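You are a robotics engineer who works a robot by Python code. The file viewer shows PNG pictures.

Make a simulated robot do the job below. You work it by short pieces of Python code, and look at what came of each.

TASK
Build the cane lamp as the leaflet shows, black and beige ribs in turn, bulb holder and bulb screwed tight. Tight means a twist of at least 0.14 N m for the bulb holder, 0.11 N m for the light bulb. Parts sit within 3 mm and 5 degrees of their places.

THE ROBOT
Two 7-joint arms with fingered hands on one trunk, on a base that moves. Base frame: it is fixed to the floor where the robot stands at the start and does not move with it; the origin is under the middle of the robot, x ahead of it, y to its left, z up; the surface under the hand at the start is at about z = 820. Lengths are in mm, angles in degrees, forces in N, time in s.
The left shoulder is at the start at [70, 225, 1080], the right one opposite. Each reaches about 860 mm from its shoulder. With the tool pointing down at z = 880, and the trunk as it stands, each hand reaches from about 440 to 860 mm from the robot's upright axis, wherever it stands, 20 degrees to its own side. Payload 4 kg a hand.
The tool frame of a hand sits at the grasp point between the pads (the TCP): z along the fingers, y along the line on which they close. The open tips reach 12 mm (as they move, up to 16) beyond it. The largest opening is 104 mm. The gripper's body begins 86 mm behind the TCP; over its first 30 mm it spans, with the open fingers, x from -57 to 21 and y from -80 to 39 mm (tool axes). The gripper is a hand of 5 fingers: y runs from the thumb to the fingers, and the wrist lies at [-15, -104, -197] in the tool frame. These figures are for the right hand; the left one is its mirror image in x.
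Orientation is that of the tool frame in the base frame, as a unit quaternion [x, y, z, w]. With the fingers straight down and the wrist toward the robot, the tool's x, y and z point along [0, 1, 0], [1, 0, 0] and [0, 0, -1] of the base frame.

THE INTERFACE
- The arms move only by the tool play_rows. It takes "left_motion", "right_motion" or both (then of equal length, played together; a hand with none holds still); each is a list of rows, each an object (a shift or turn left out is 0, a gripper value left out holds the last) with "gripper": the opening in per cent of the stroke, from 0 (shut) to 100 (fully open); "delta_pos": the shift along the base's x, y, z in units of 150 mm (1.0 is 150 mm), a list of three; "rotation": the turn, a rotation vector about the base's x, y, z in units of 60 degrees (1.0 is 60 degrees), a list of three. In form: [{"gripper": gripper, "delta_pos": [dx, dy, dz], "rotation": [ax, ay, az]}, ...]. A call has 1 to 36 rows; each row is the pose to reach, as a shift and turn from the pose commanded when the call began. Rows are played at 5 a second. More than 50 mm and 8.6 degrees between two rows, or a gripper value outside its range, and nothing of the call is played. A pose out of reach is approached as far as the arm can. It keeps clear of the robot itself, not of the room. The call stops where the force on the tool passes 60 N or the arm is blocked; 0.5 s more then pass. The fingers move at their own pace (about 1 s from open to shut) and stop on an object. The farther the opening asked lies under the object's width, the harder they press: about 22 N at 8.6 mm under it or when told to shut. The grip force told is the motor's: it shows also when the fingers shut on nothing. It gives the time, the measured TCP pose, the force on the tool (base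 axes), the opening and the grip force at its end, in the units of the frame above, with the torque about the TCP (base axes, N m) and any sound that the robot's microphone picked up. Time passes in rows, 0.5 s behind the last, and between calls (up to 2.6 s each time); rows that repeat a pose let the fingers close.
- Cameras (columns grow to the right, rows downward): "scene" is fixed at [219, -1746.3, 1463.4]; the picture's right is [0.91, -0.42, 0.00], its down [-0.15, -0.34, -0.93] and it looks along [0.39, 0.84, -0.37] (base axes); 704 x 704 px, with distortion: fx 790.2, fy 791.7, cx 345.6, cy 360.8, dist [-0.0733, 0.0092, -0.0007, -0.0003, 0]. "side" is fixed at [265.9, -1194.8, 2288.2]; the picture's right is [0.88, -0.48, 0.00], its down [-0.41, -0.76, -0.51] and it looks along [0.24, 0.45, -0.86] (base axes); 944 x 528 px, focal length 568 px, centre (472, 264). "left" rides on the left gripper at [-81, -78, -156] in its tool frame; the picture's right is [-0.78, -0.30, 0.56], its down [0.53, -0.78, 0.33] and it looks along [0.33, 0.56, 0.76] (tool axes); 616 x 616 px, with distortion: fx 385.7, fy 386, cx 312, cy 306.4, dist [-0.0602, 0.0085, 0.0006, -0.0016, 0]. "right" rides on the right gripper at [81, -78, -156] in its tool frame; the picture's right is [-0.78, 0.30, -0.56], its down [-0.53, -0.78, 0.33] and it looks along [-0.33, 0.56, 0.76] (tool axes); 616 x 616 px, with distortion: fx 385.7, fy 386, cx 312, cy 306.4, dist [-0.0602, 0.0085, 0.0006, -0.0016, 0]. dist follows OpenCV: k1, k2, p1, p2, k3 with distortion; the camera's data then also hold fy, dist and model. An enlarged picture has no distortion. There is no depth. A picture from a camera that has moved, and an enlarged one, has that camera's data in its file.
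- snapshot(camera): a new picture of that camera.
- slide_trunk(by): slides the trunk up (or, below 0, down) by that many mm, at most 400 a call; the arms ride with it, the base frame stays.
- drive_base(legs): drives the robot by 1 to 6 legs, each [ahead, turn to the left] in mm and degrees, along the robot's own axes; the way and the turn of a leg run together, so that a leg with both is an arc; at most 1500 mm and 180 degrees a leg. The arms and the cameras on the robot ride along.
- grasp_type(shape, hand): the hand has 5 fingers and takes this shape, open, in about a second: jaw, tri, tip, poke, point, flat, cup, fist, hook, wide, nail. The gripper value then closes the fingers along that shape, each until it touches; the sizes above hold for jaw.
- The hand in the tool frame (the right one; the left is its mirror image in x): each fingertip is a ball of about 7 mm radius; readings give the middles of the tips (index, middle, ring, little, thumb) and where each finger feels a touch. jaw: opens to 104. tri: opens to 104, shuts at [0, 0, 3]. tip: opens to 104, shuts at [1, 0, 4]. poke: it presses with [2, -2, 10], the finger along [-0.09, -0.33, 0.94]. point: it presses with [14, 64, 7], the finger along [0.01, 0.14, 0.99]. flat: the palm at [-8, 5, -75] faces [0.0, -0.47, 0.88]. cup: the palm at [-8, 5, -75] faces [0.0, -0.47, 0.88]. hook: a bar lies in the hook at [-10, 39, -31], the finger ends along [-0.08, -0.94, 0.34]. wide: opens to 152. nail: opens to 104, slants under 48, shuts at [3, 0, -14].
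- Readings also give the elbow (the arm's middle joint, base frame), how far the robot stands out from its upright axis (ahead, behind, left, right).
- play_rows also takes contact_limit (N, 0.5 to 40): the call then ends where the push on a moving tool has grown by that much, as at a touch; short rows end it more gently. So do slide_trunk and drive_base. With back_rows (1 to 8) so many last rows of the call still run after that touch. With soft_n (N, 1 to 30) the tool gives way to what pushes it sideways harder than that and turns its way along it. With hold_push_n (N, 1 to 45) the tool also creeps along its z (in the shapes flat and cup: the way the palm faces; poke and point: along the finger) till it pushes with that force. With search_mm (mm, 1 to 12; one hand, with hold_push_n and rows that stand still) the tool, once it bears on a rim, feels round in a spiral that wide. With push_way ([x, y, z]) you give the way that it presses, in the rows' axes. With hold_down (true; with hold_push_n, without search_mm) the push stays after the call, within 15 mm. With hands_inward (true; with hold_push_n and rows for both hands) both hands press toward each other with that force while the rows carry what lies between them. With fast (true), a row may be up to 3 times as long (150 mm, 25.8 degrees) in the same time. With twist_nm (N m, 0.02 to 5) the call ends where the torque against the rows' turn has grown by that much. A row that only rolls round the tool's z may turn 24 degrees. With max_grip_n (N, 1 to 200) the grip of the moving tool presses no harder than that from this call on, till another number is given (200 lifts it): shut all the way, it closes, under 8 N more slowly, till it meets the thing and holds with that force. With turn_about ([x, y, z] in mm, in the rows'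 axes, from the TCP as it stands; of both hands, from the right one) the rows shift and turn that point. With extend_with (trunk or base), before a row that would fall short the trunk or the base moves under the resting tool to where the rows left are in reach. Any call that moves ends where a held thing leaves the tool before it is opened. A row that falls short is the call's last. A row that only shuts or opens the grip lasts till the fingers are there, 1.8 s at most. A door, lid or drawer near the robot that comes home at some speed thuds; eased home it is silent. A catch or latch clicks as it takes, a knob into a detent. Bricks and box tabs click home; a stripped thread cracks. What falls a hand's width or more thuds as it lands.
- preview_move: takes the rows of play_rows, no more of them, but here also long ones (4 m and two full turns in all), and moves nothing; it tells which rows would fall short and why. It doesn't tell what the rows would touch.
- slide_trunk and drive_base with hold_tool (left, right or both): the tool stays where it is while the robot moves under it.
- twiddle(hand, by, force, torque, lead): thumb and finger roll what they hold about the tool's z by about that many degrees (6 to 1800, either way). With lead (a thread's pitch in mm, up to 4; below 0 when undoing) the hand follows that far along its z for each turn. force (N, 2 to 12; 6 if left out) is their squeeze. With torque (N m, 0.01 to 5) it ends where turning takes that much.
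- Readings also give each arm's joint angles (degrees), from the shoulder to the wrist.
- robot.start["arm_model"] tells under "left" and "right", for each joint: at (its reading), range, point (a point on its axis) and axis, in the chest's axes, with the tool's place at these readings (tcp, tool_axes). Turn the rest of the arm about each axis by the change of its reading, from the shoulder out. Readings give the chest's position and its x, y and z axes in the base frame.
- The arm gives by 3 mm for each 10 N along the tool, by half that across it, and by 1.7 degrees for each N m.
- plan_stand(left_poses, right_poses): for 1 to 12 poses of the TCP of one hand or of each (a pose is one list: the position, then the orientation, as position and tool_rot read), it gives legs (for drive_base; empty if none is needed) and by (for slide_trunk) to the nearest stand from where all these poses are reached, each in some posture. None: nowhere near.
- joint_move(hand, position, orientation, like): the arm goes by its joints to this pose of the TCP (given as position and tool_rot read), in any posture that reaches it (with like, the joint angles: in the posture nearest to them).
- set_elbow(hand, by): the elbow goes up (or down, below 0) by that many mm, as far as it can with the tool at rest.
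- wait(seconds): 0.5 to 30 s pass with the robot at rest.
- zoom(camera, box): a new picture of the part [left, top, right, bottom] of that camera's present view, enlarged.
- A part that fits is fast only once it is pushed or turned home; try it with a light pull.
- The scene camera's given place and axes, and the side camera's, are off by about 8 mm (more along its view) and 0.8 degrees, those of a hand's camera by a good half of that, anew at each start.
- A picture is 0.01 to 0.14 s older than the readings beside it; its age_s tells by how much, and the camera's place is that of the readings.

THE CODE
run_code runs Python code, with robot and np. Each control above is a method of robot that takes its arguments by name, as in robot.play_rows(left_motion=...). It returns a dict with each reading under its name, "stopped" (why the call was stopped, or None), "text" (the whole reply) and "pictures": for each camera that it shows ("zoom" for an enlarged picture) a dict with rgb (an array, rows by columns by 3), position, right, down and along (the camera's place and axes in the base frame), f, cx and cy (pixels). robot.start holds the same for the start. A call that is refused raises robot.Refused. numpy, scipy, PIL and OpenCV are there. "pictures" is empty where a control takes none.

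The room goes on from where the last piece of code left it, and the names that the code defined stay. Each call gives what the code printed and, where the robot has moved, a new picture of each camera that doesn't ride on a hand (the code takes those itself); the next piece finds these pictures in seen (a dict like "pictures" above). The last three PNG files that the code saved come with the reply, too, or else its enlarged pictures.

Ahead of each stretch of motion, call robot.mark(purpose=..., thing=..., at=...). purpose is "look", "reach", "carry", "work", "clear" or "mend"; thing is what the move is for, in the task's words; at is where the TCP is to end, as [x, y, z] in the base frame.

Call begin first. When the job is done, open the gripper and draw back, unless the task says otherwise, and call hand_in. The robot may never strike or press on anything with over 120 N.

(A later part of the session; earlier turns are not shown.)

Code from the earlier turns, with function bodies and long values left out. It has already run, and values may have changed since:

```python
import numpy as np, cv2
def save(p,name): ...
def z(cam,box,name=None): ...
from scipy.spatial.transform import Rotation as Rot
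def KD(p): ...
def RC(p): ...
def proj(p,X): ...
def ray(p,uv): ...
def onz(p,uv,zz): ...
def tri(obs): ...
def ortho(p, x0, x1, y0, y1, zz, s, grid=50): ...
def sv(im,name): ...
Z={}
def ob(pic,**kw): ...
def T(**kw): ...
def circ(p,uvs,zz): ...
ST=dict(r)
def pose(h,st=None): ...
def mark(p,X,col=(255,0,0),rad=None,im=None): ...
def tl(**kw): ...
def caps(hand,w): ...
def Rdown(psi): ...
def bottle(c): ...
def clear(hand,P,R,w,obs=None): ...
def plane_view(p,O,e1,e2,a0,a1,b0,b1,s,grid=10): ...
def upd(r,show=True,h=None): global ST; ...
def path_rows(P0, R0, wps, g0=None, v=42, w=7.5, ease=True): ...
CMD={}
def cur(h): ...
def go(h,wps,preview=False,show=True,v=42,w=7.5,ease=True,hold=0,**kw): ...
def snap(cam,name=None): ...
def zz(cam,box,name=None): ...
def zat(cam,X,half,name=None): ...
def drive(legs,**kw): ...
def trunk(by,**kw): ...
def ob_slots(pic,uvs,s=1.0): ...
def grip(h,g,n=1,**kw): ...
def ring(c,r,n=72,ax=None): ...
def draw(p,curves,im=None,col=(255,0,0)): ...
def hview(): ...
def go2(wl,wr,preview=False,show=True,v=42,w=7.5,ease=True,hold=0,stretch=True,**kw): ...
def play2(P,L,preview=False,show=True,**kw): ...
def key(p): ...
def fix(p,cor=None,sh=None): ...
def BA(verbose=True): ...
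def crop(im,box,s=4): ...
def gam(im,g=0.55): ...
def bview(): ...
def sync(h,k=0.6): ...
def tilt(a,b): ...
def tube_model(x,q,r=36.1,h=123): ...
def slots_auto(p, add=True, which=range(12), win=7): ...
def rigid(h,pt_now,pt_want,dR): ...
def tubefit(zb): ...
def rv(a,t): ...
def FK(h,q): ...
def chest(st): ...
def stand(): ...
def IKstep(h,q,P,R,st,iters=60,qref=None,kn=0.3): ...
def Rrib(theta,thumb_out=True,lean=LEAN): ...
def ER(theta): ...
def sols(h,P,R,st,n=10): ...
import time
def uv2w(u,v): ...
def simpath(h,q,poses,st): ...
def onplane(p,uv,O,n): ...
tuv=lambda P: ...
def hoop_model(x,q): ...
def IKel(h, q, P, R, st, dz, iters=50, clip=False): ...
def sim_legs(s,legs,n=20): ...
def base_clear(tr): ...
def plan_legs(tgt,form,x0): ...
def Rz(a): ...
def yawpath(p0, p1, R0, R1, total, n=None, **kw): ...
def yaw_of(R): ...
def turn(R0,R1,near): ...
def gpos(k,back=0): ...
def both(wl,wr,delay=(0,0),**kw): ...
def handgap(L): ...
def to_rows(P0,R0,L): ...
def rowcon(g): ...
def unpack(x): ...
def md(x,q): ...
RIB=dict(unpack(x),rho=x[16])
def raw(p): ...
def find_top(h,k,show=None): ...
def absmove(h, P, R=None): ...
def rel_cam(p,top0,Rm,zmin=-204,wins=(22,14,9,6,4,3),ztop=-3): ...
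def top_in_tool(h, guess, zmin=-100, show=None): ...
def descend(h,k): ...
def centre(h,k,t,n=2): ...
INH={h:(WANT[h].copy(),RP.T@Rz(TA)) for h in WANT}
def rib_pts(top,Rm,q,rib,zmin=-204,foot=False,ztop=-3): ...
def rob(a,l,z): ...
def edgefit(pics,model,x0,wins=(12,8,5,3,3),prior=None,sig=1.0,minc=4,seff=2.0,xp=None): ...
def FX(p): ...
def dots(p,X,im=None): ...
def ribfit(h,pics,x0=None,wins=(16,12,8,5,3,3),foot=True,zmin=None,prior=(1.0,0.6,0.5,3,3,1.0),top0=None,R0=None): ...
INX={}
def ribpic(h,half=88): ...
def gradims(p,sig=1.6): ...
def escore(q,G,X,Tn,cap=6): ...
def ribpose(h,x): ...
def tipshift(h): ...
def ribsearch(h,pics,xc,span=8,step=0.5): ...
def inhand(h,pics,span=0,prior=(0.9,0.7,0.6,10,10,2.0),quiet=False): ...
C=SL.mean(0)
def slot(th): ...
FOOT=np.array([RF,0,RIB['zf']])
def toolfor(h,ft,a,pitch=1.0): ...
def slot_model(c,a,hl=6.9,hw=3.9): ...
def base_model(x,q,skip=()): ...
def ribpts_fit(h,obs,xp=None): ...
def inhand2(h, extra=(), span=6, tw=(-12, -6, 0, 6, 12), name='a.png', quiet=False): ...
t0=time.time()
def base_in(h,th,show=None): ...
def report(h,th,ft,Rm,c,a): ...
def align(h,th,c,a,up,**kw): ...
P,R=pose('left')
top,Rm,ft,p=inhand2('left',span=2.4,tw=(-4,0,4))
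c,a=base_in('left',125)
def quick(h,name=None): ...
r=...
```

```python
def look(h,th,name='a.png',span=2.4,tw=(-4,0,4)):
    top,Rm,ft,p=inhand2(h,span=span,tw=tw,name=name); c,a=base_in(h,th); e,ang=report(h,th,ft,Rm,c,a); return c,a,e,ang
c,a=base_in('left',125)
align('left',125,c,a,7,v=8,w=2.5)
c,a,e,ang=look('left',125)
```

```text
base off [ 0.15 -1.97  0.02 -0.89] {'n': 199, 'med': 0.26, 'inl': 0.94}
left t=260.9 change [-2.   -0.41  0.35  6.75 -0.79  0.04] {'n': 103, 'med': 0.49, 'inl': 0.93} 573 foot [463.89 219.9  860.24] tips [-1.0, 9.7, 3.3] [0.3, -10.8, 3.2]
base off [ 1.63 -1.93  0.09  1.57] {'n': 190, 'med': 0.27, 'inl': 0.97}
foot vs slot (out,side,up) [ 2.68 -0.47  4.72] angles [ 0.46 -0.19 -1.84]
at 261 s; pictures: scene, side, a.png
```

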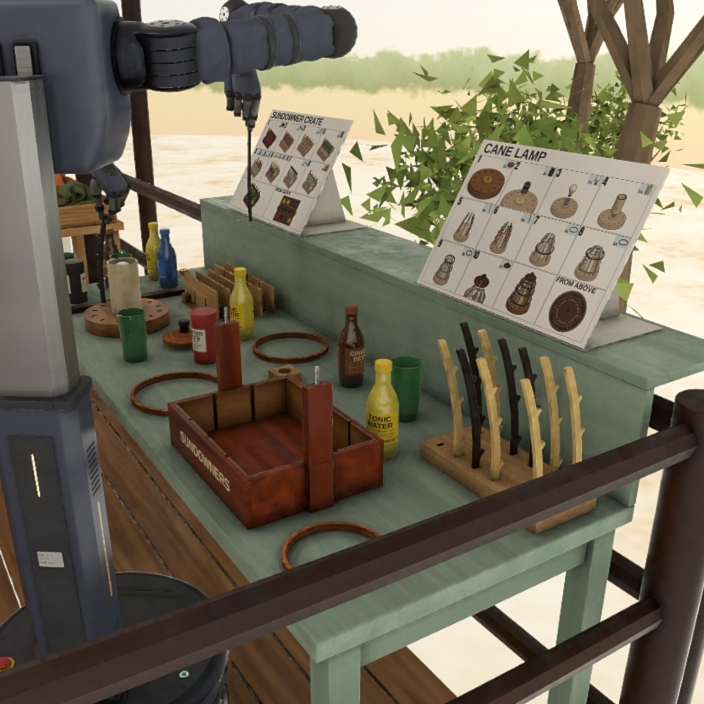

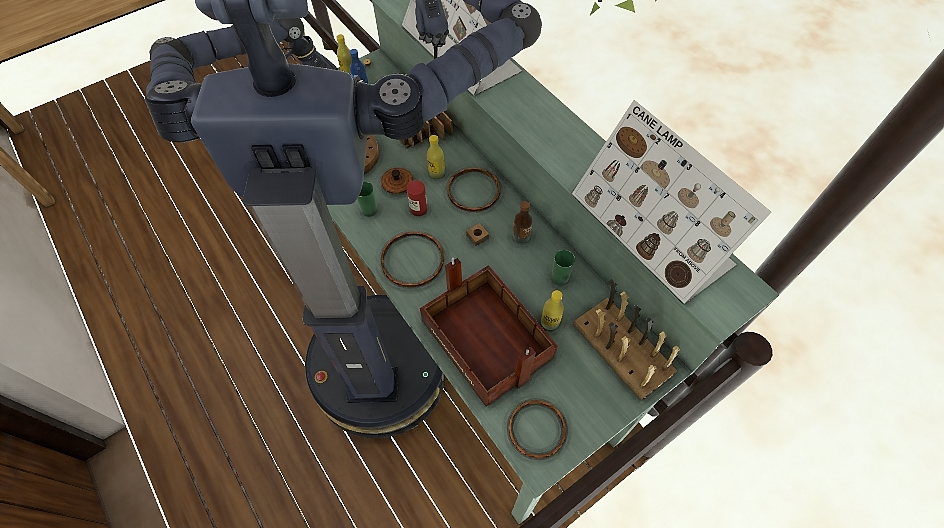

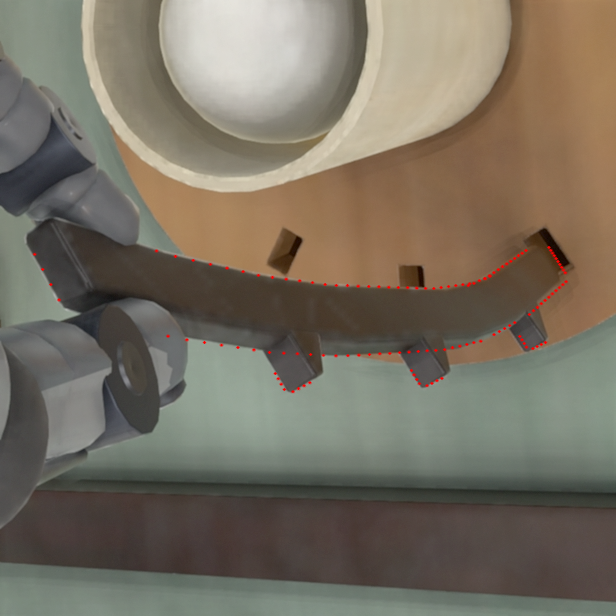

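```python
xa=np.array([-1.71,1.5,-0.13,6.11,-0.58,1.88]); top,Rm=ribpose('left',xa); ft=top+Rm@FOOT; report('left',125,ft,Rm,c,a)
p=zat('left',c+[0,0,25],36); q=fix(p)
def rect(c,Rm,hl,hw): return np.array([c+Rm@[sx*hl,sy*hw,0] for sx,sy in ((1,1),(1,-1),(-1,-1),(-1,1),(1,1))])
im=gam(p['rgb'],0.6); sv(np.hstack([im,draw(p,[rect(c,Rz(a),6.9,3.9)],dots(p,rib_pts(top,Rm,q,RIB,zmin=-223,foot=True)[0],im.copy()),(0,255,0))]),'a.png')
p=zat('scene',c+[0,0,15],16); sv(draw(p,[rect(slot(125)[0],Rz(a),6.9,3.9)],dots(p,rib_pts(top-c+slot(125)[0],Rm,fix(p),RIB,zmin=-223,foot=True)[0],gam(p['rgb'],0.6)),(0,255,0)),'b.png')
```

```text
foot vs slot (out,side,up) [1.81 0.39 3.8 ] angles [-0.16  0.12 -0.01]
at 261 s; pictures: a.png, b.png
```

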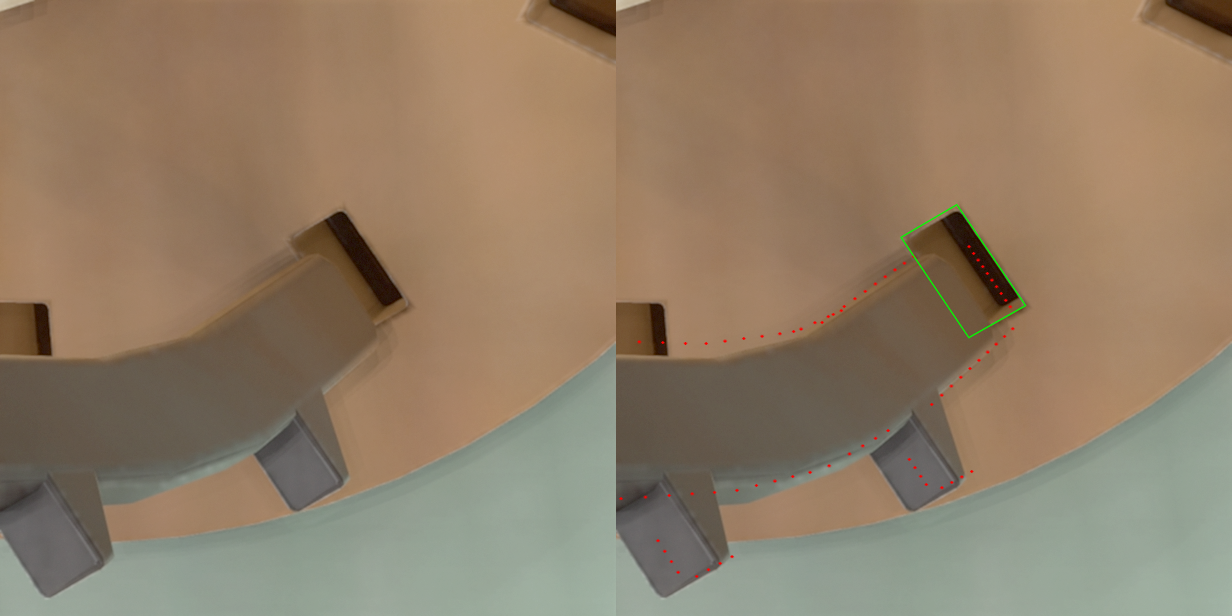

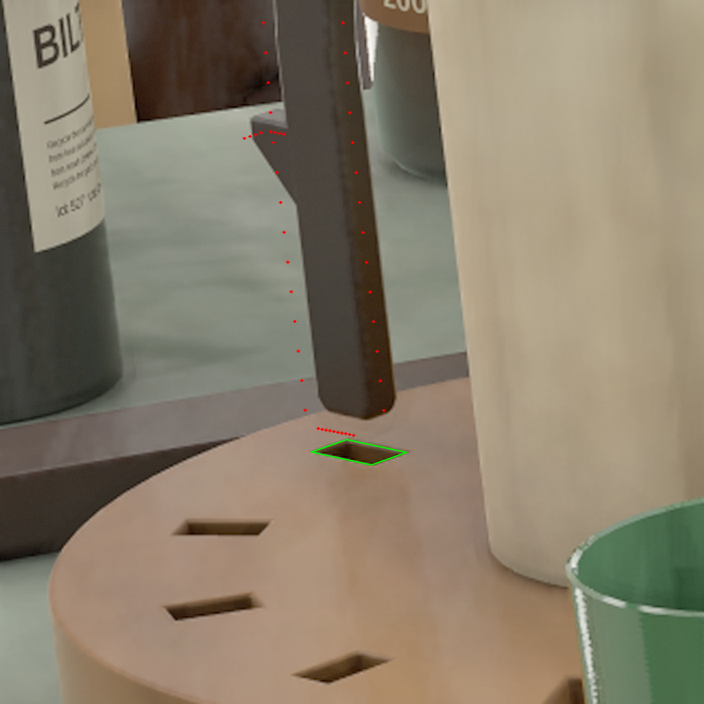

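```python
def shifted(p,d):
    q=fix(p); q['position']=q['position']+d; q['fixed']=True; return q
def scene_sees(th): return abs((th-80+180)%360-180)>35
def look(h,th,span=2.4,tw=(-4,0,4),use_scene=None,save=True):
    c,a=base_in(h,th); d=c-slot(th)[0]
    P,R=pose(h); ft0=P+R@(INH[h][0]+INH[h][1]@FOOT)
    pics=[ribpic(h),zat(h,ft0+[0,0,22],42)]
    if use_scene if use_scene is not None else scene_sees(th): pics.append(shifted(zat('scene',ft0+[0,0,45]-d,34),d))
    xp=np.r_[tipshift(h),0,0,0]; xc=np.r_[xp[:3],INX[h][3:]]
    Q=[FX(p) for p in pics]; G=[gradims(p,2.2 if i==0 else 3.5) for i,p in enumerate(pics)]; res=[]
    for t in tw:
        for a_ in np.arange(-span,span+0.01,0.4):
            for b_ in np.arange(-span,span+0.01,0.4):
                x=xc+[0,0,0,a_-0.2*t,b_,t]; ps=ribpose(h,x)
                res.append((sum(escore(q,g,*rib_pts(*ps,q,RIB,zmin=RIB['zf']+3,foot=True,ztop=-60),cap=3) for q,g in zip(Q,G)),x))
    res.sort(key=lambda r:-r[0]); cands=[]
    for s_,x in res:
        if all(np.abs((x-c_)[3:]/[1,1,4]).max()>0.7 for c_ in cands): cands.append(x)
        if len(cands)==3: break
    md=lambda x,q:rib_pts(*ribpose(h,x),q,RIB,zmin=RIB['zf']+3,foot=True,ztop=-22); G=[gradims(p,1.3) for p in pics]; best=None
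    for c_ in cands:
        x,inf=edgefit(pics,md,c_,wins=(16,12,8,5,4,3),prior=np.array([1.0,1.0,0.8,10,10,10]),xp=xp,minc=2,sig=1.3)
        sc=sum(escore(q,g,*md(x,q),cap=4) for q,g in zip(Q,G))
        if best is None or sc>best[0]: best=(sc,x,inf)
    sc,x,inf=best; top,Rm=ribpose(h,x); ft=top+Rm@FOOT; INH[h]=((top-P)@R,R.T@Rm); INX[h]=x
    print(h,'t=%.1f'%ST['time'],'change',x,inf,round(sc),'tips',ST[h+'_fingertips'][0],ST[h+'_fingertips'][4]); e,ang=report(h,th,ft,Rm,c,a)
    if save:
        ims=[draw_fx(q,[rect(c,Rz(a),6.9,3.9)],dots(q,md(x,q)[0],gam(q['rgb'],0.65))) for q in [dict(q,fixed=True) for q in Q]]
        sv(np.hstack([cv2.resize(i,(560,560),interpolation=cv2.INTER_AREA) for i in ims]),'a.png')
    return c,a,e,ang
def draw_fx(q,curves,im,col=(0,255,0)):
    for c in curves: cv2.polylines(im,[np.round(np.clip(proj(q,c),-1e4,1e4)*16).astype(np.int32)],False,col,1,cv2.LINE_AA,4)
    return im
c,a,e,ang=look('left',125)
```

```text
base off [ 1.63 -1.93  0.09  1.57] {'n': 190, 'med': 0.26, 'inl': 0.97}
left t=260.9 change [-2.02 -0.18  0.85  5.67 -0.81  1.95] {'n': 268, 'med': 0.74, 'inl': 0.78} 912 tips [-1.0, 9.7, 3.3] [0.3, -10.8, 3.2]
foot vs slot (out,side,up) [ 2.32 -2.75  5.13] angles [-0.6  -0.1   0.07]
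at 261 s; pictures: a.png
```

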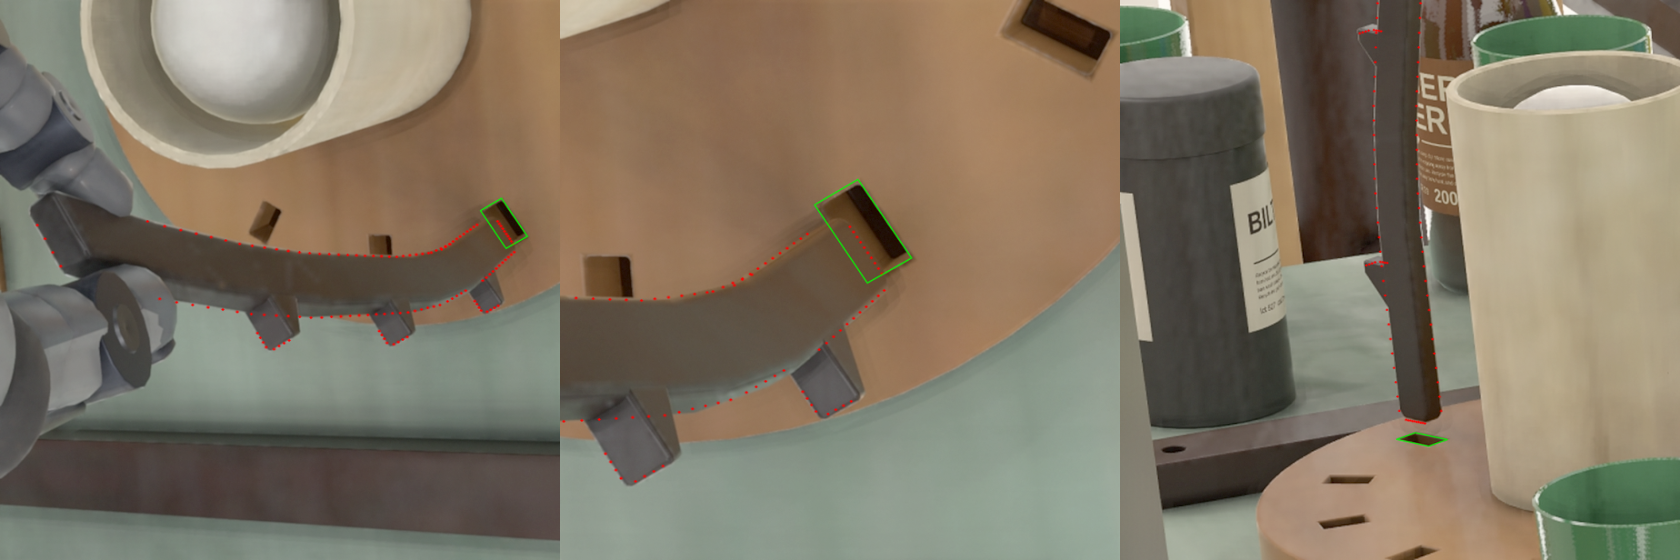

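```python
r=robot.snapshot(camera='left'); print([k for k in r if k!='pictures'],r['text'][:200]); p=r['pictures']['left']
P,R=pose('left'); print((np.array(p['position'])-P)@R, R.T@RC(p).T)
for k,stt in (('Lh',None),): pass
r=robot.snapshot(camera='right'); p=r['pictures']['right']; P,R=pose('right'); print((np.array(p['position'])-P)@R, R.T@RC(p).T)
```

```text
['stopped', 'text', 'taken'] taken
[ -80.08  -76.95 -157.48] [[-0.78  0.53  0.33]
 [-0.29 -0.78  0.56]
 [ 0.56  0.33  0.76]]
[  80.16  -78.45 -155.45] [[-0.78 -0.53 -0.33]
 [ 0.3  -0.78  0.56]
 [-0.56  0.33  0.76]]
at 261 s; pictures: none, as the robot has not moved
```

```python
def _o(M): U_,_,Vt=np.linalg.svd(np.array(M,float)); return U_@Vt
MR=_o([[-0.7758,0.2964,-0.557],[-0.5351,-0.7768,0.332],[-0.3342,0.5557,0.7612]])
MOUNT={'right':(np.array([81,-78,-156.]),MR),'left':(np.array([-81,-78,-156.]),np.diag([-1,1,1])@MR@np.diag([-1,1,1]))}
print(MOUNT['left'][1])
_PC={}
def rpose(h): return np.array(ST[h+'_position'],float),Rot.from_quat(ST[h+'_tool_rot']).as_matrix()
def pose(h,st=None):
    k=(h,ST['time'])
    if k not in _PC:
        p=robot.snapshot(camera=h)['pictures'][h]; R=RC(p).T@MOUNT[h][1]; _PC[k]=(np.array(p['position'])-R@MOUNT[h][0],R)
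    return _PC[k]
for h in ('left','right'): print(pose(h)[0]-rpose(h)[0],np.degrees(Rot.from_matrix(pose(h)[1]@rpose(h)[1].T).as_rotvec()))
c,a,e,ang=look('left',125,span=0.8,tw=(0,))
align('left',125,c,a,3.5,v=3,ease=False)
c,a,e,ang=look('left',125,span=0.8,tw=(0,))
```

```text
[[-0.78 -0.3   0.56]
 [ 0.54 -0.78  0.33]
 [ 0.33  0.56  0.76]]
[ 1.46 -0.69  1.11] [-0.04 -0.02  0.15]
[-0.85  0.71 -0.29] [-0.03  0.03 -0.03]
base off [ 1.63 -1.93  0.09  1.58] {'n': 190, 'med': 0.26, 'inl': 0.97}
left t=260.9 change [-0.71  0.81  0.14  5.45 -0.91  2.39] {'n': 269, 'med': 0.59, 'inl': 0.85} 936 tips [-1.0, 9.7, 3.3] [0.3, -10.8, 3.2]
foot vs slot (out,side,up) [ 2.32 -3.05  5.39] angles [-0.81 -0.12  0.67]
base off [ 0.1  -0.83 -0.13 -0.32] {'n': 182, 'med': 0.38, 'inl': 0.93}
left t=261.5 change [-0.63  0.89 -0.03  6.68 -0.97  1.64] {'n': 277, 'med': 0.55, 'inl': 0.88} 973 tips [-1.0, 9.7, 3.3] [0.3, -10.8, 3.2]
foot vs slot (out,side,up) [-0.19  4.77  2.81] angles [ 1.38 -0.23 -0.68]
at 262 s; pictures: scene, side, a.png
```

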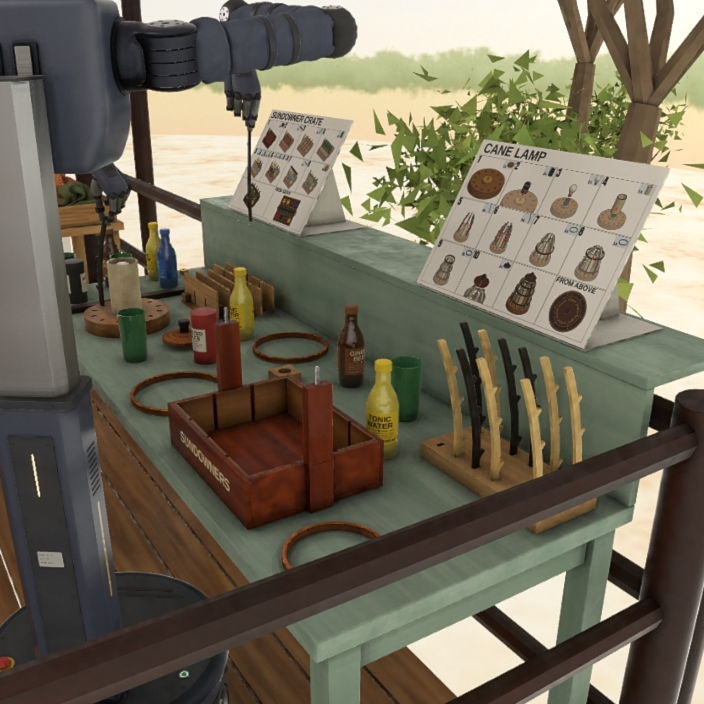

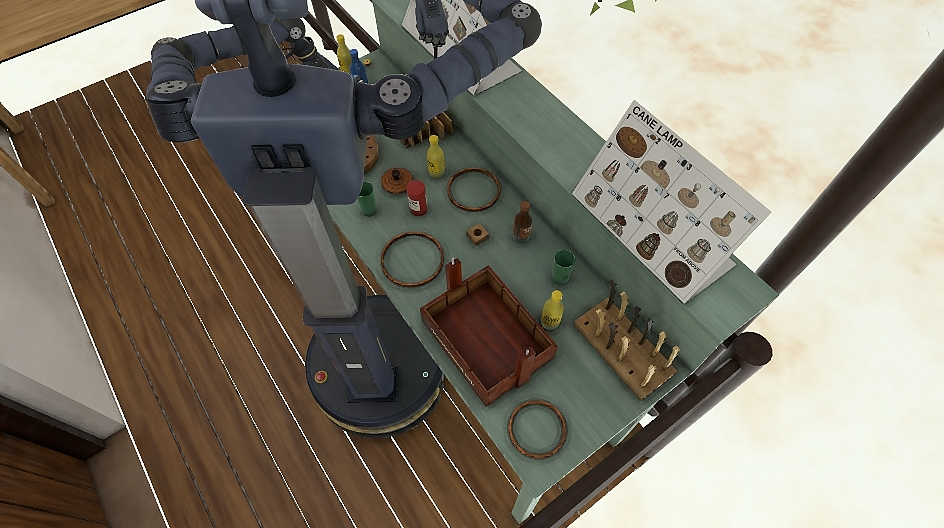

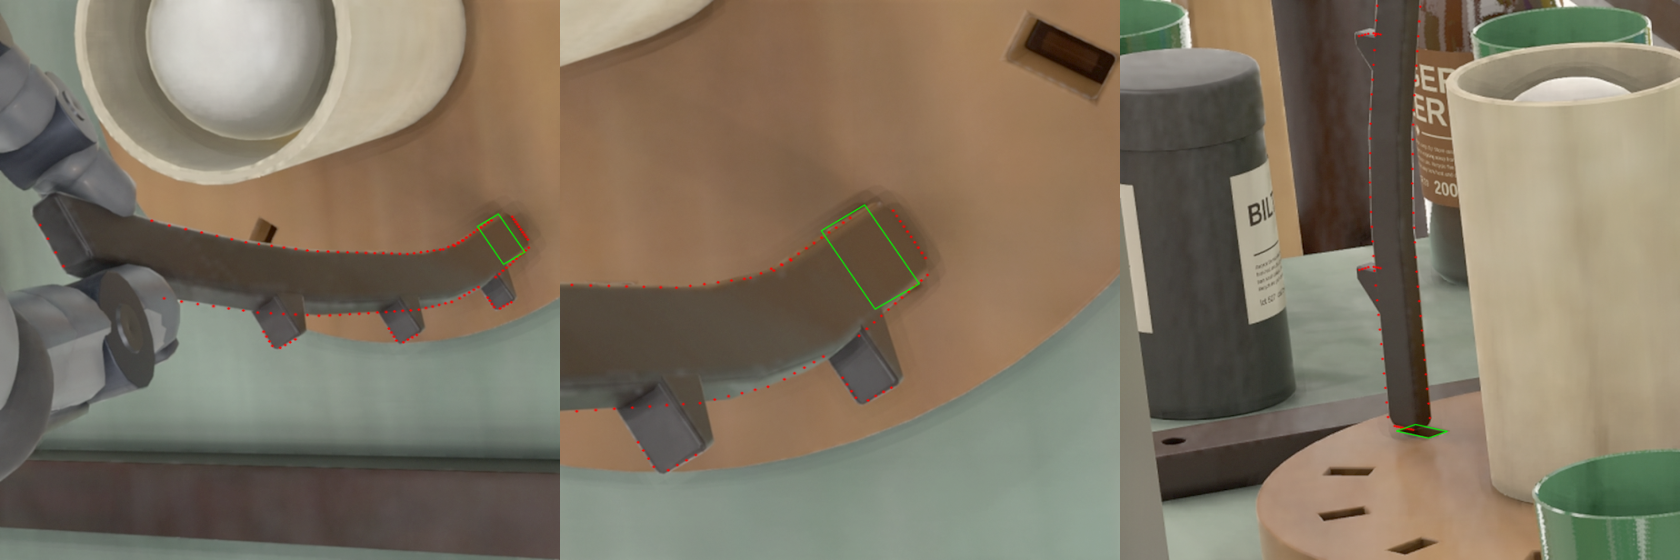

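```python
BOX={'left':[290,310,470,490],'right':[146,310,326,490]}
def fb(h): return zz(h,BOX[h])
def cmp(p0,p1,name='b.png'):
    a,b=[cv2.cvtColor(gam(p['rgb'],0.6),cv2.COLOR_RGB2GRAY) for p in (p0,p1)]; sv(cv2.resize(np.dstack([a,b,b]),None,fx=1.6,fy=1.6),name)
f0=fb('left'); r=robot.wait(seconds=0.5); upd(r,False); f1=fb('left'); cmp(f0,f1)
c,a,e,ang=look('left',125,span=1.6,tw=(0,))
```

```text
base off [ 0.48 -0.31 -0.05 -0.07] {'n': 183, 'med': 0.48, 'inl': 0.92}
left t=262.0 change [-0.66  0.76 -0.24  6.47 -0.96  1.66] {'n': 261, 'med': 0.65, 'inl': 0.88} 942 tips [-1.0, 9.7, 3.3] [0.3, -10.8, 3.2]
foot vs slot (out,side,up) [0.05 4.38 2.48] angles [ 1.15 -0.26 -0.74]
at 262 s; pictures: scene, side, b.png, a.png
```

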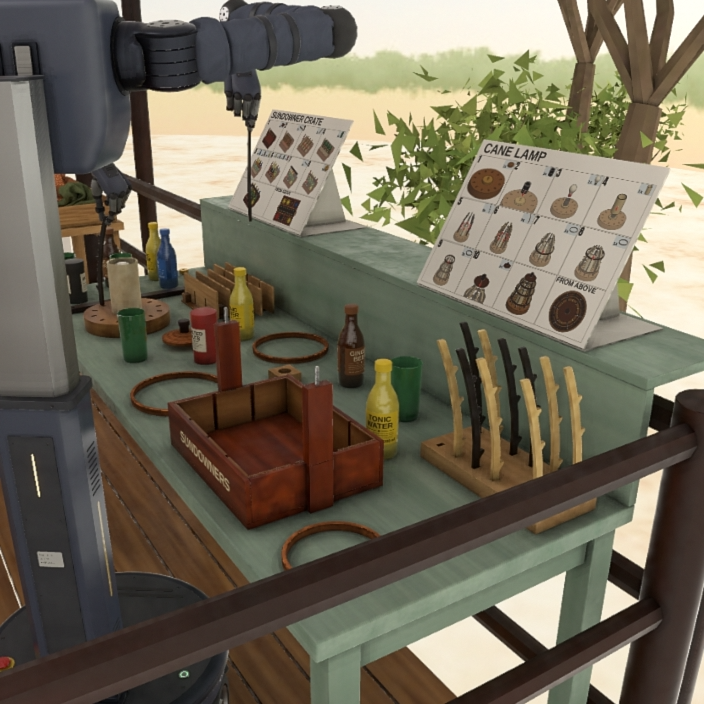

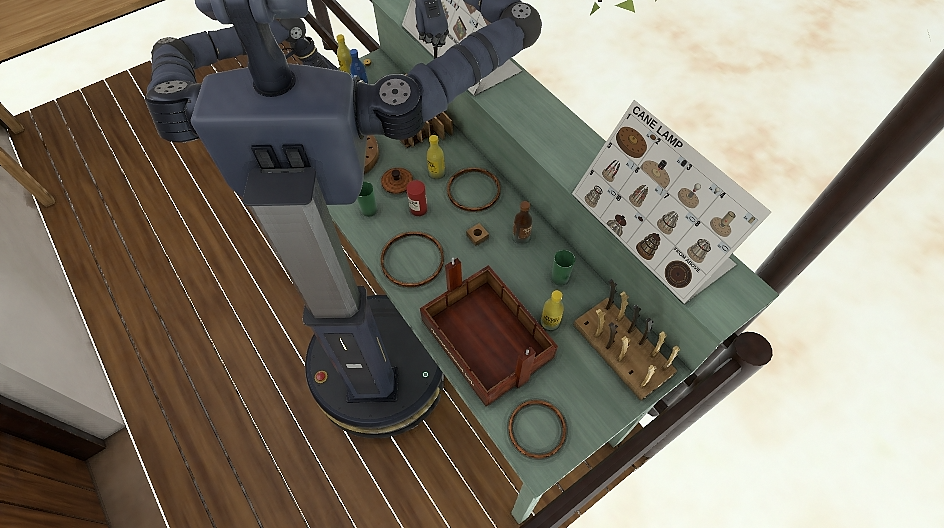

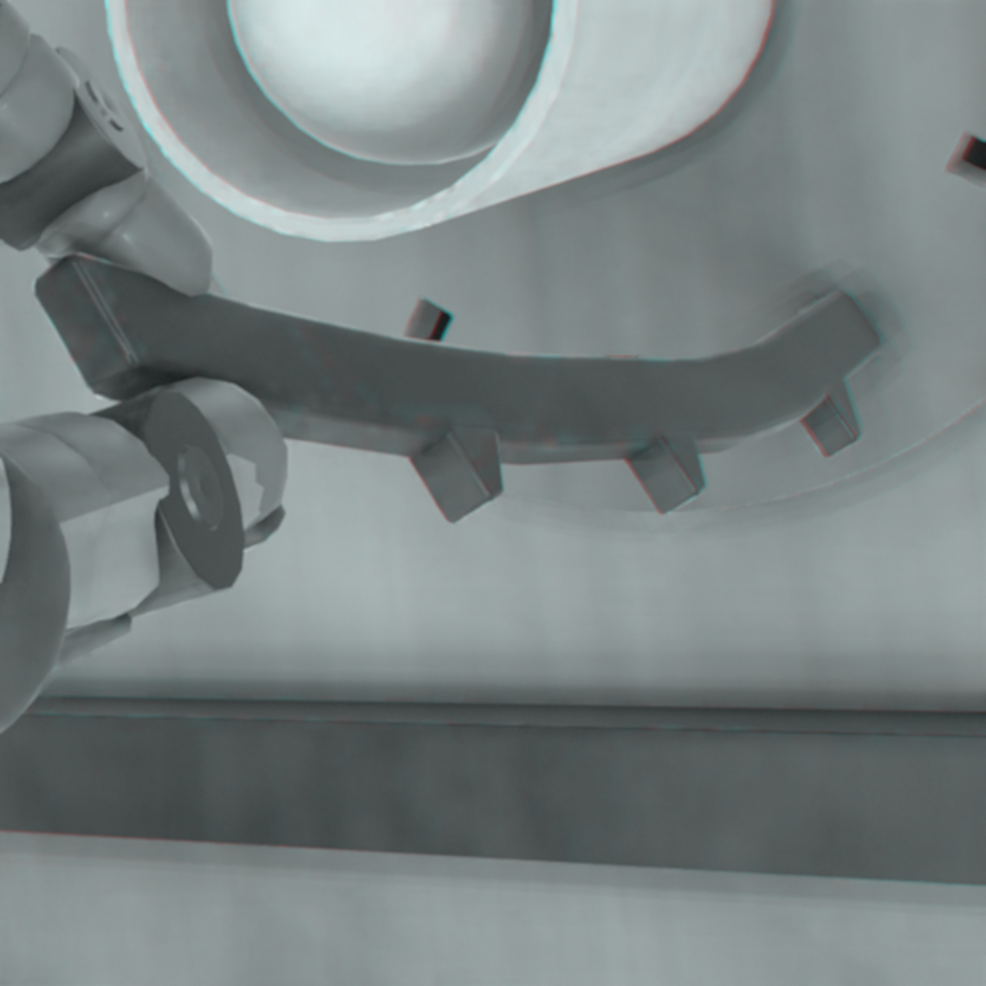

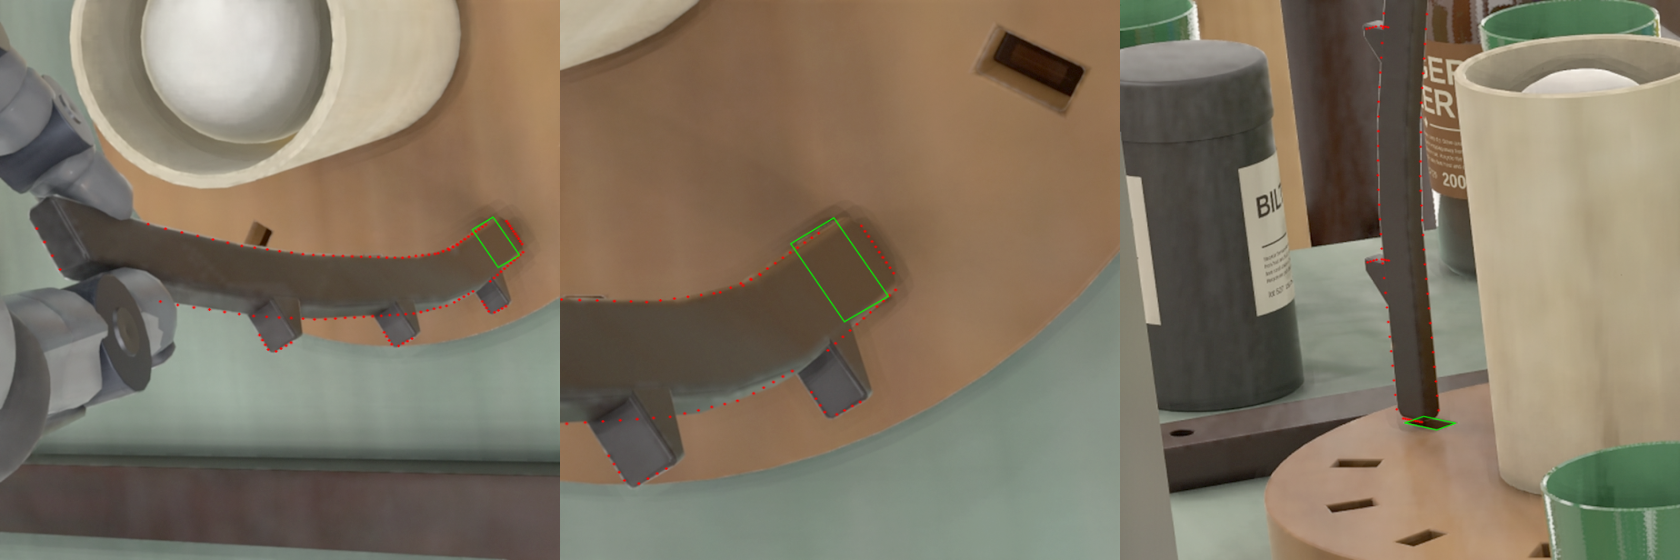

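```python
def smooth(h,d,dR=None,n=None,about=None,amax=25.,**kw):
    # minimum-jerk shift by d (and turn by dR about the foot), with a peak acceleration of amax mm/s^2
    P0,R0=cur(h); d=np.array(d,float); rvv=np.zeros(3) if dR is None else Rot.from_matrix(dR).as_rotvec()
    ab=np.zeros(3) if about is None else about
    dist=max(np.linalg.norm(d),np.linalg.norm(d+ab-rv(rvv/(np.linalg.norm(rvv)+1e-12),np.linalg.norm(rvv))@ab))
    n=n or int(np.clip(np.ceil(5*np.sqrt(5.8*dist/amax)),3,30)); t=np.arange(1,n+1)/n; s=t**3*(10-15*t+6*t*t); L=[]
    for u in s:
        Ru=Rot.from_rotvec(rvv*u).as_matrix(); L.append((P0+u*d+ab-Ru@ab,Ru@R0,None))
    r=robot.play_rows(**{h+'_motion':to_rows(P0,R0,L)},**kw); upd(r,False)
    if r['stopped']: CMD.pop(h,None); print('STOPPED',r['stopped'])
    else: CMD[h]=L[-1][:2]
    return r
smooth('left',Rz(a)@[-e[0],-e[1],0.5]); f2=fb('left'); cmp(f1,f2)
c,a,e,ang=look('left',125,span=1.6,tw=(0,))
```

```text
base off [ 0.69 -0.29 -0.08  0.13] {'n': 189, 'med': 0.26, 'inl': 0.95}
left t=263.3 change [-0.67  0.87  0.08  6.41 -0.97  1.72] {'n': 272, 'med': 0.62, 'inl': 0.81} 969 tips [-1.0, 9.7, 3.3] [0.3, -10.8, 3.2]
foot vs slot (out,side,up) [0.36 0.89 4.43] angles [ 1.09 -0.35 -0.69]
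at 263 s; pictures: scene, side, b.png, a.png
```

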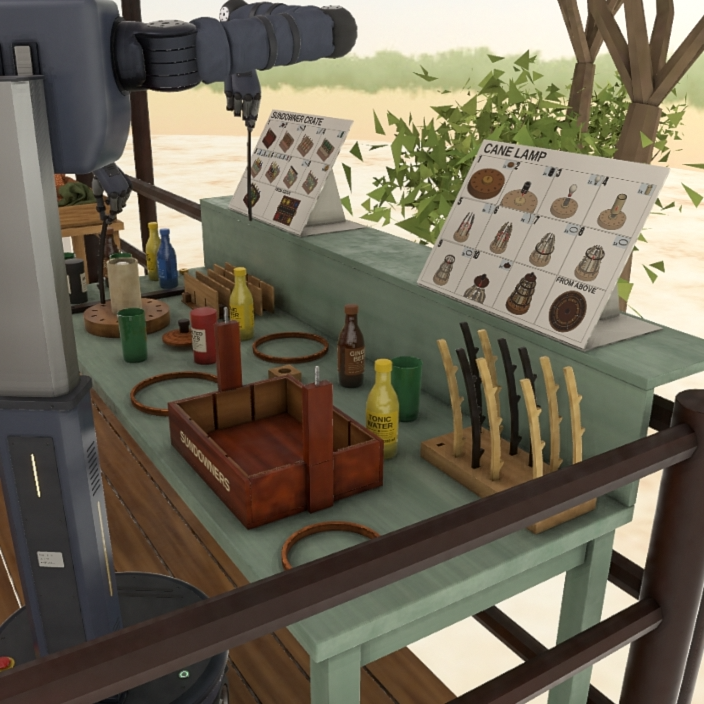

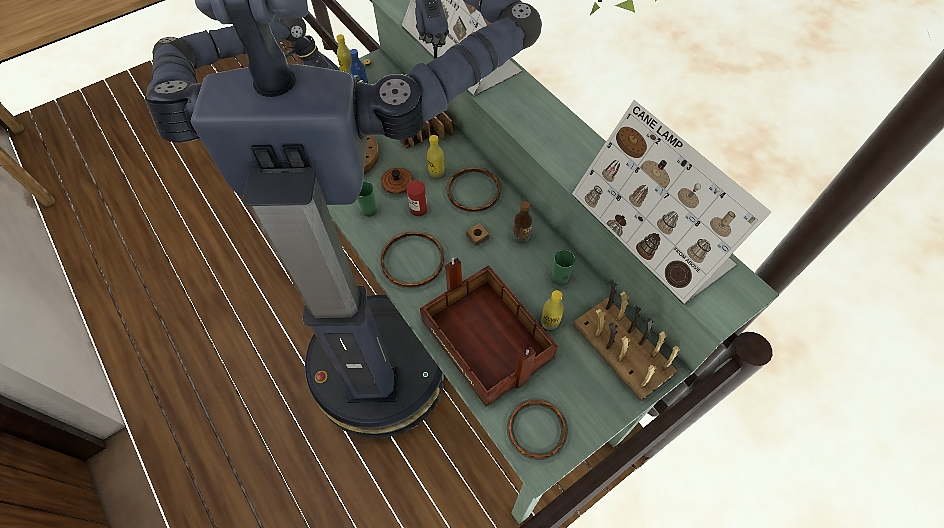

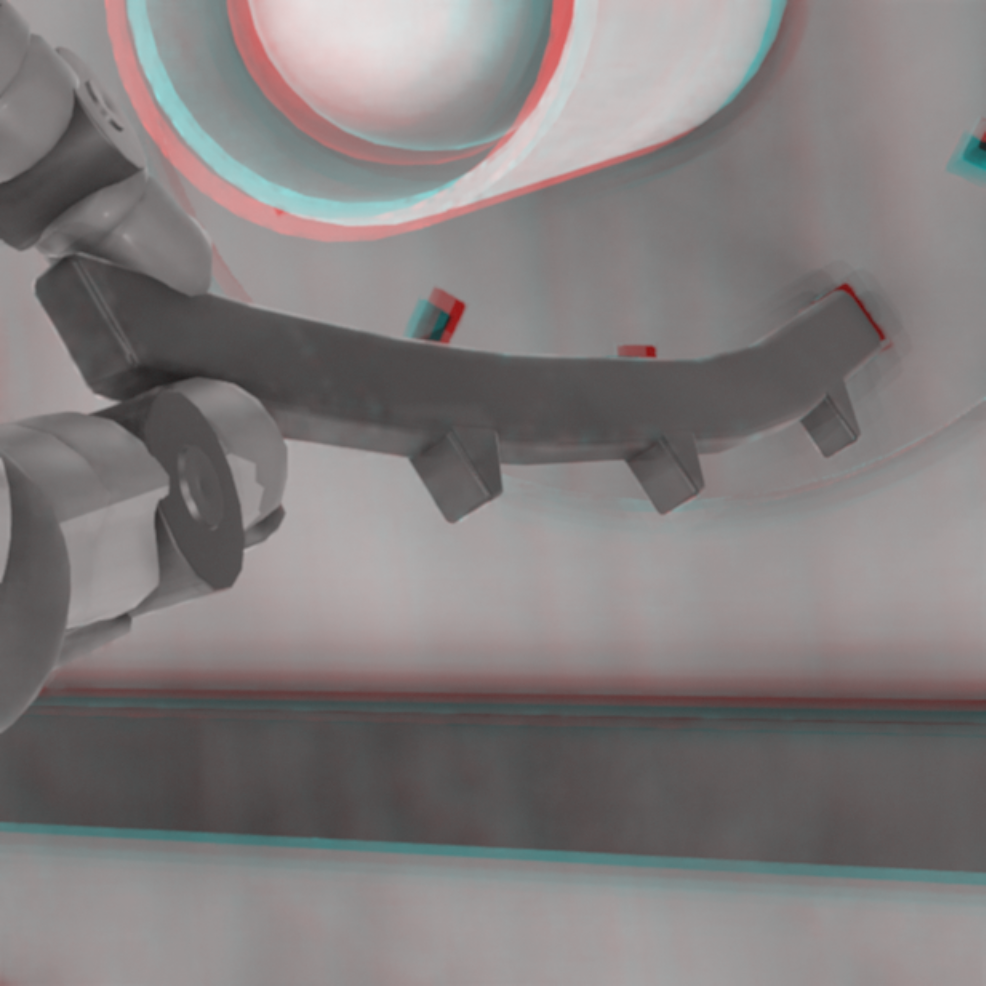

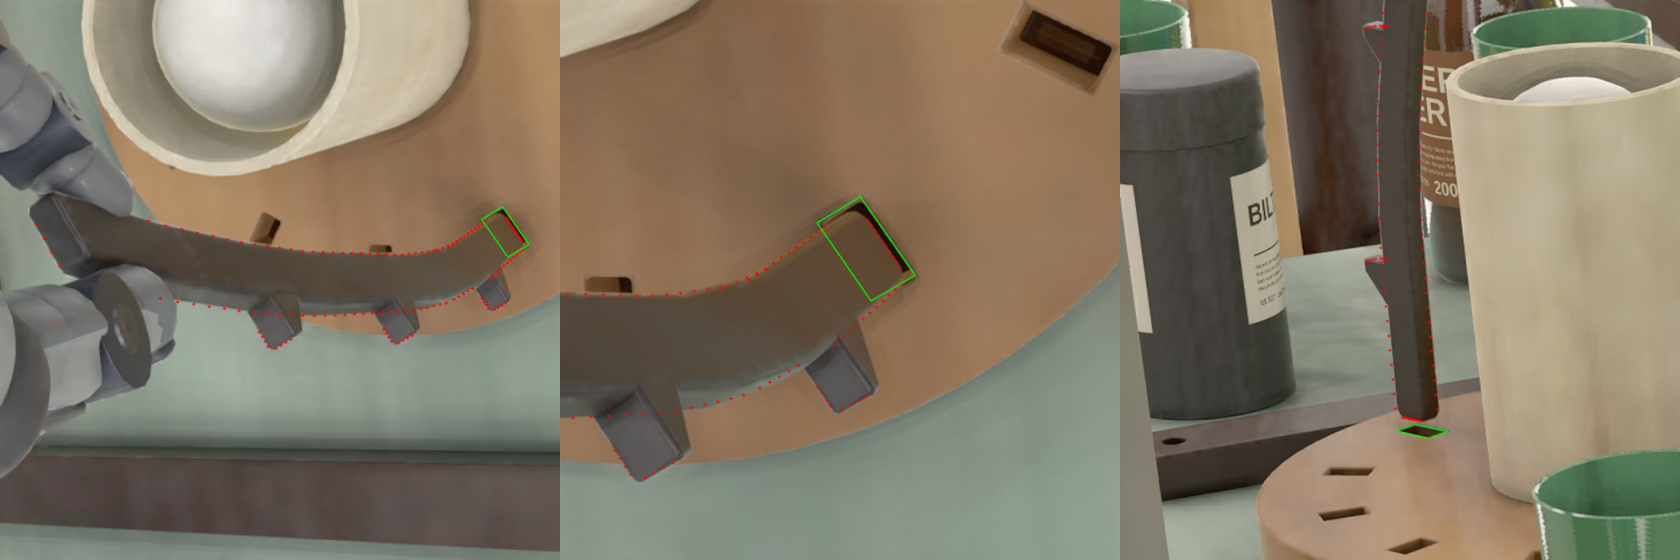

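```python
import inspect
c,a,e,ang=look('left',125)
print(ST['text'])
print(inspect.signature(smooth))
import dis
print(pose('left'), CMD.get('left'))
```

```text
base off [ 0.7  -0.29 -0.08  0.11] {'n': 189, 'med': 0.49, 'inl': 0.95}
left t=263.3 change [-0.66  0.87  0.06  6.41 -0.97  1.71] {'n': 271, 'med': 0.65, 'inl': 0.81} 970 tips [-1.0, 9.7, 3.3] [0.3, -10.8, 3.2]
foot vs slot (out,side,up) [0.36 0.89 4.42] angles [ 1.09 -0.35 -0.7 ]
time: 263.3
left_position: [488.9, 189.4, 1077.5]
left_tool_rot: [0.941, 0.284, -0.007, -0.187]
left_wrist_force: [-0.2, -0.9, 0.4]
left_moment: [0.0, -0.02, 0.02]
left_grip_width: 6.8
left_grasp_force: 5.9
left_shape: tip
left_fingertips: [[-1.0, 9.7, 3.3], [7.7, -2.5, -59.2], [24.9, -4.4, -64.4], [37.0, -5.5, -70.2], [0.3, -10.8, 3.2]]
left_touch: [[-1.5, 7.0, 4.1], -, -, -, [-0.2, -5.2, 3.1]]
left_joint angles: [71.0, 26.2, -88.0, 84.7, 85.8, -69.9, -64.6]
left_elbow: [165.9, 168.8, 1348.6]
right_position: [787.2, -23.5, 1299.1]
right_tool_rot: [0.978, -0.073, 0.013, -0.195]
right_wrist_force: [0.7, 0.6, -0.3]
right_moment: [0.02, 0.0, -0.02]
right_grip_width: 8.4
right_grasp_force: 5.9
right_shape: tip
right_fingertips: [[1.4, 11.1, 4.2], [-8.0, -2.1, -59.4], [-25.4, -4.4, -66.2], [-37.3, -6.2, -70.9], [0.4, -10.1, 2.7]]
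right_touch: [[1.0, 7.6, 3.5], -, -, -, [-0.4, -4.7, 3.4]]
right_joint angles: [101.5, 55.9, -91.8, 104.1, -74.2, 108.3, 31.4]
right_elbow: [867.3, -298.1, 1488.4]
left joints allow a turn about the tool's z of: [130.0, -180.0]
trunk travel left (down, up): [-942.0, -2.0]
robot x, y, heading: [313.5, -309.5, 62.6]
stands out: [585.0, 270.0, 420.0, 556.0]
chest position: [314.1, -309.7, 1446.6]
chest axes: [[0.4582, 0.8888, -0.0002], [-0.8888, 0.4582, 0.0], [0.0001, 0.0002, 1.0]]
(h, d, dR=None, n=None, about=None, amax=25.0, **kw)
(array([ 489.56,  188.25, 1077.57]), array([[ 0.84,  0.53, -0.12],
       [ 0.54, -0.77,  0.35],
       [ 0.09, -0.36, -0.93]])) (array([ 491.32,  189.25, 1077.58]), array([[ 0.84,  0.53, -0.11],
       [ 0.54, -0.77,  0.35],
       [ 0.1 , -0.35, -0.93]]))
at 263 s; pictures: a.png
```

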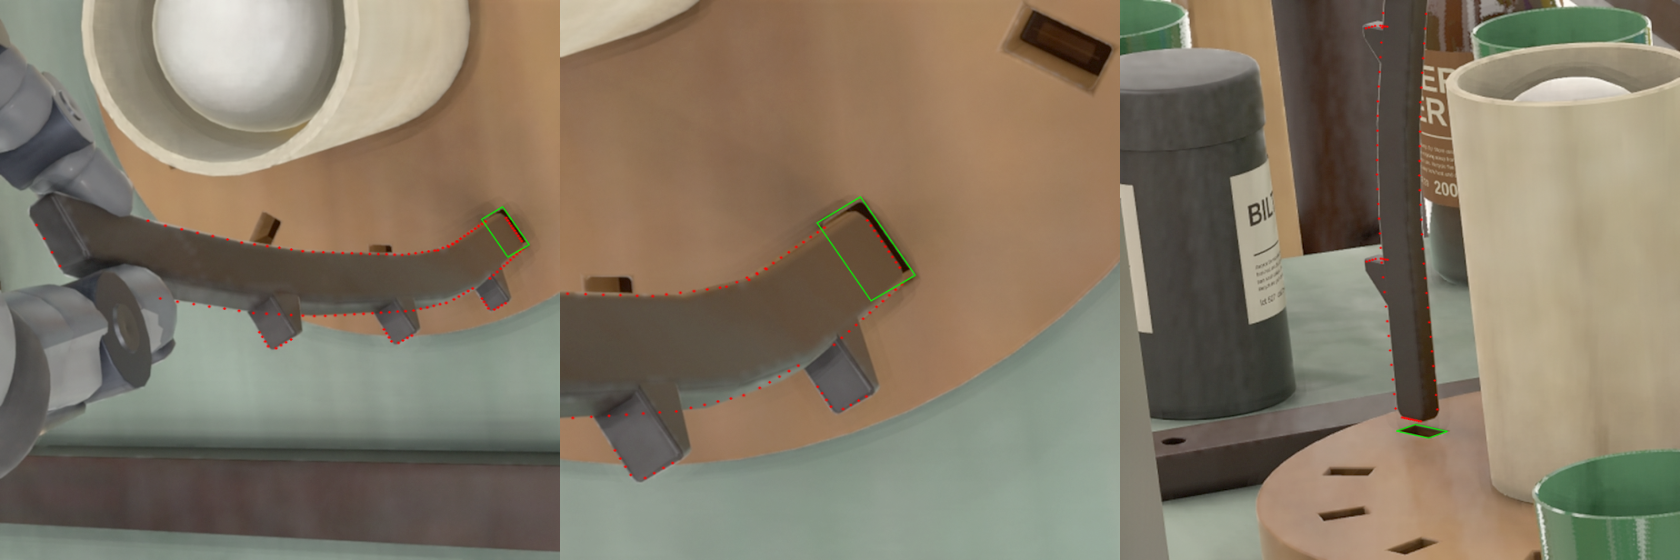

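```python
P,R=pose('left')
robot.mark(purpose='carry',thing='black rib',at=[float(x) for x in P+[0,0,-25]])
d=Rz(a)@np.array([-0.3,-0.7,0])+[0,0,-11]
r=smooth('left',d,n=8,contact_limit=4)
print(r['stopped'],r['left_position'],r['left_wrist_force'],r.get('left_mean force'))
c,a,e,ang=look('left',125)
```

```text
None [491.7, 188.9, 1067.6] [0.4, -0.4, 0.1] None
base off [ 2.34 -2.06 -0.01  1.23] {'n': 181, 'med': 0.27, 'inl': 0.97}
left t=265.2 change [-0.68  0.61 -0.61  6.69 -1.06  2.17] {'n': 262, 'med': 0.59, 'inl': 0.86} 950 tips [-1.0, 9.7, 3.3] [0.3, -10.8, 3.2]
foot vs slot (out,side,up) [ 0.41 -0.32 -7.32] angles [ 1.37 -0.28 -0.23]
at 265 s; pictures: scene, side, a.png
```

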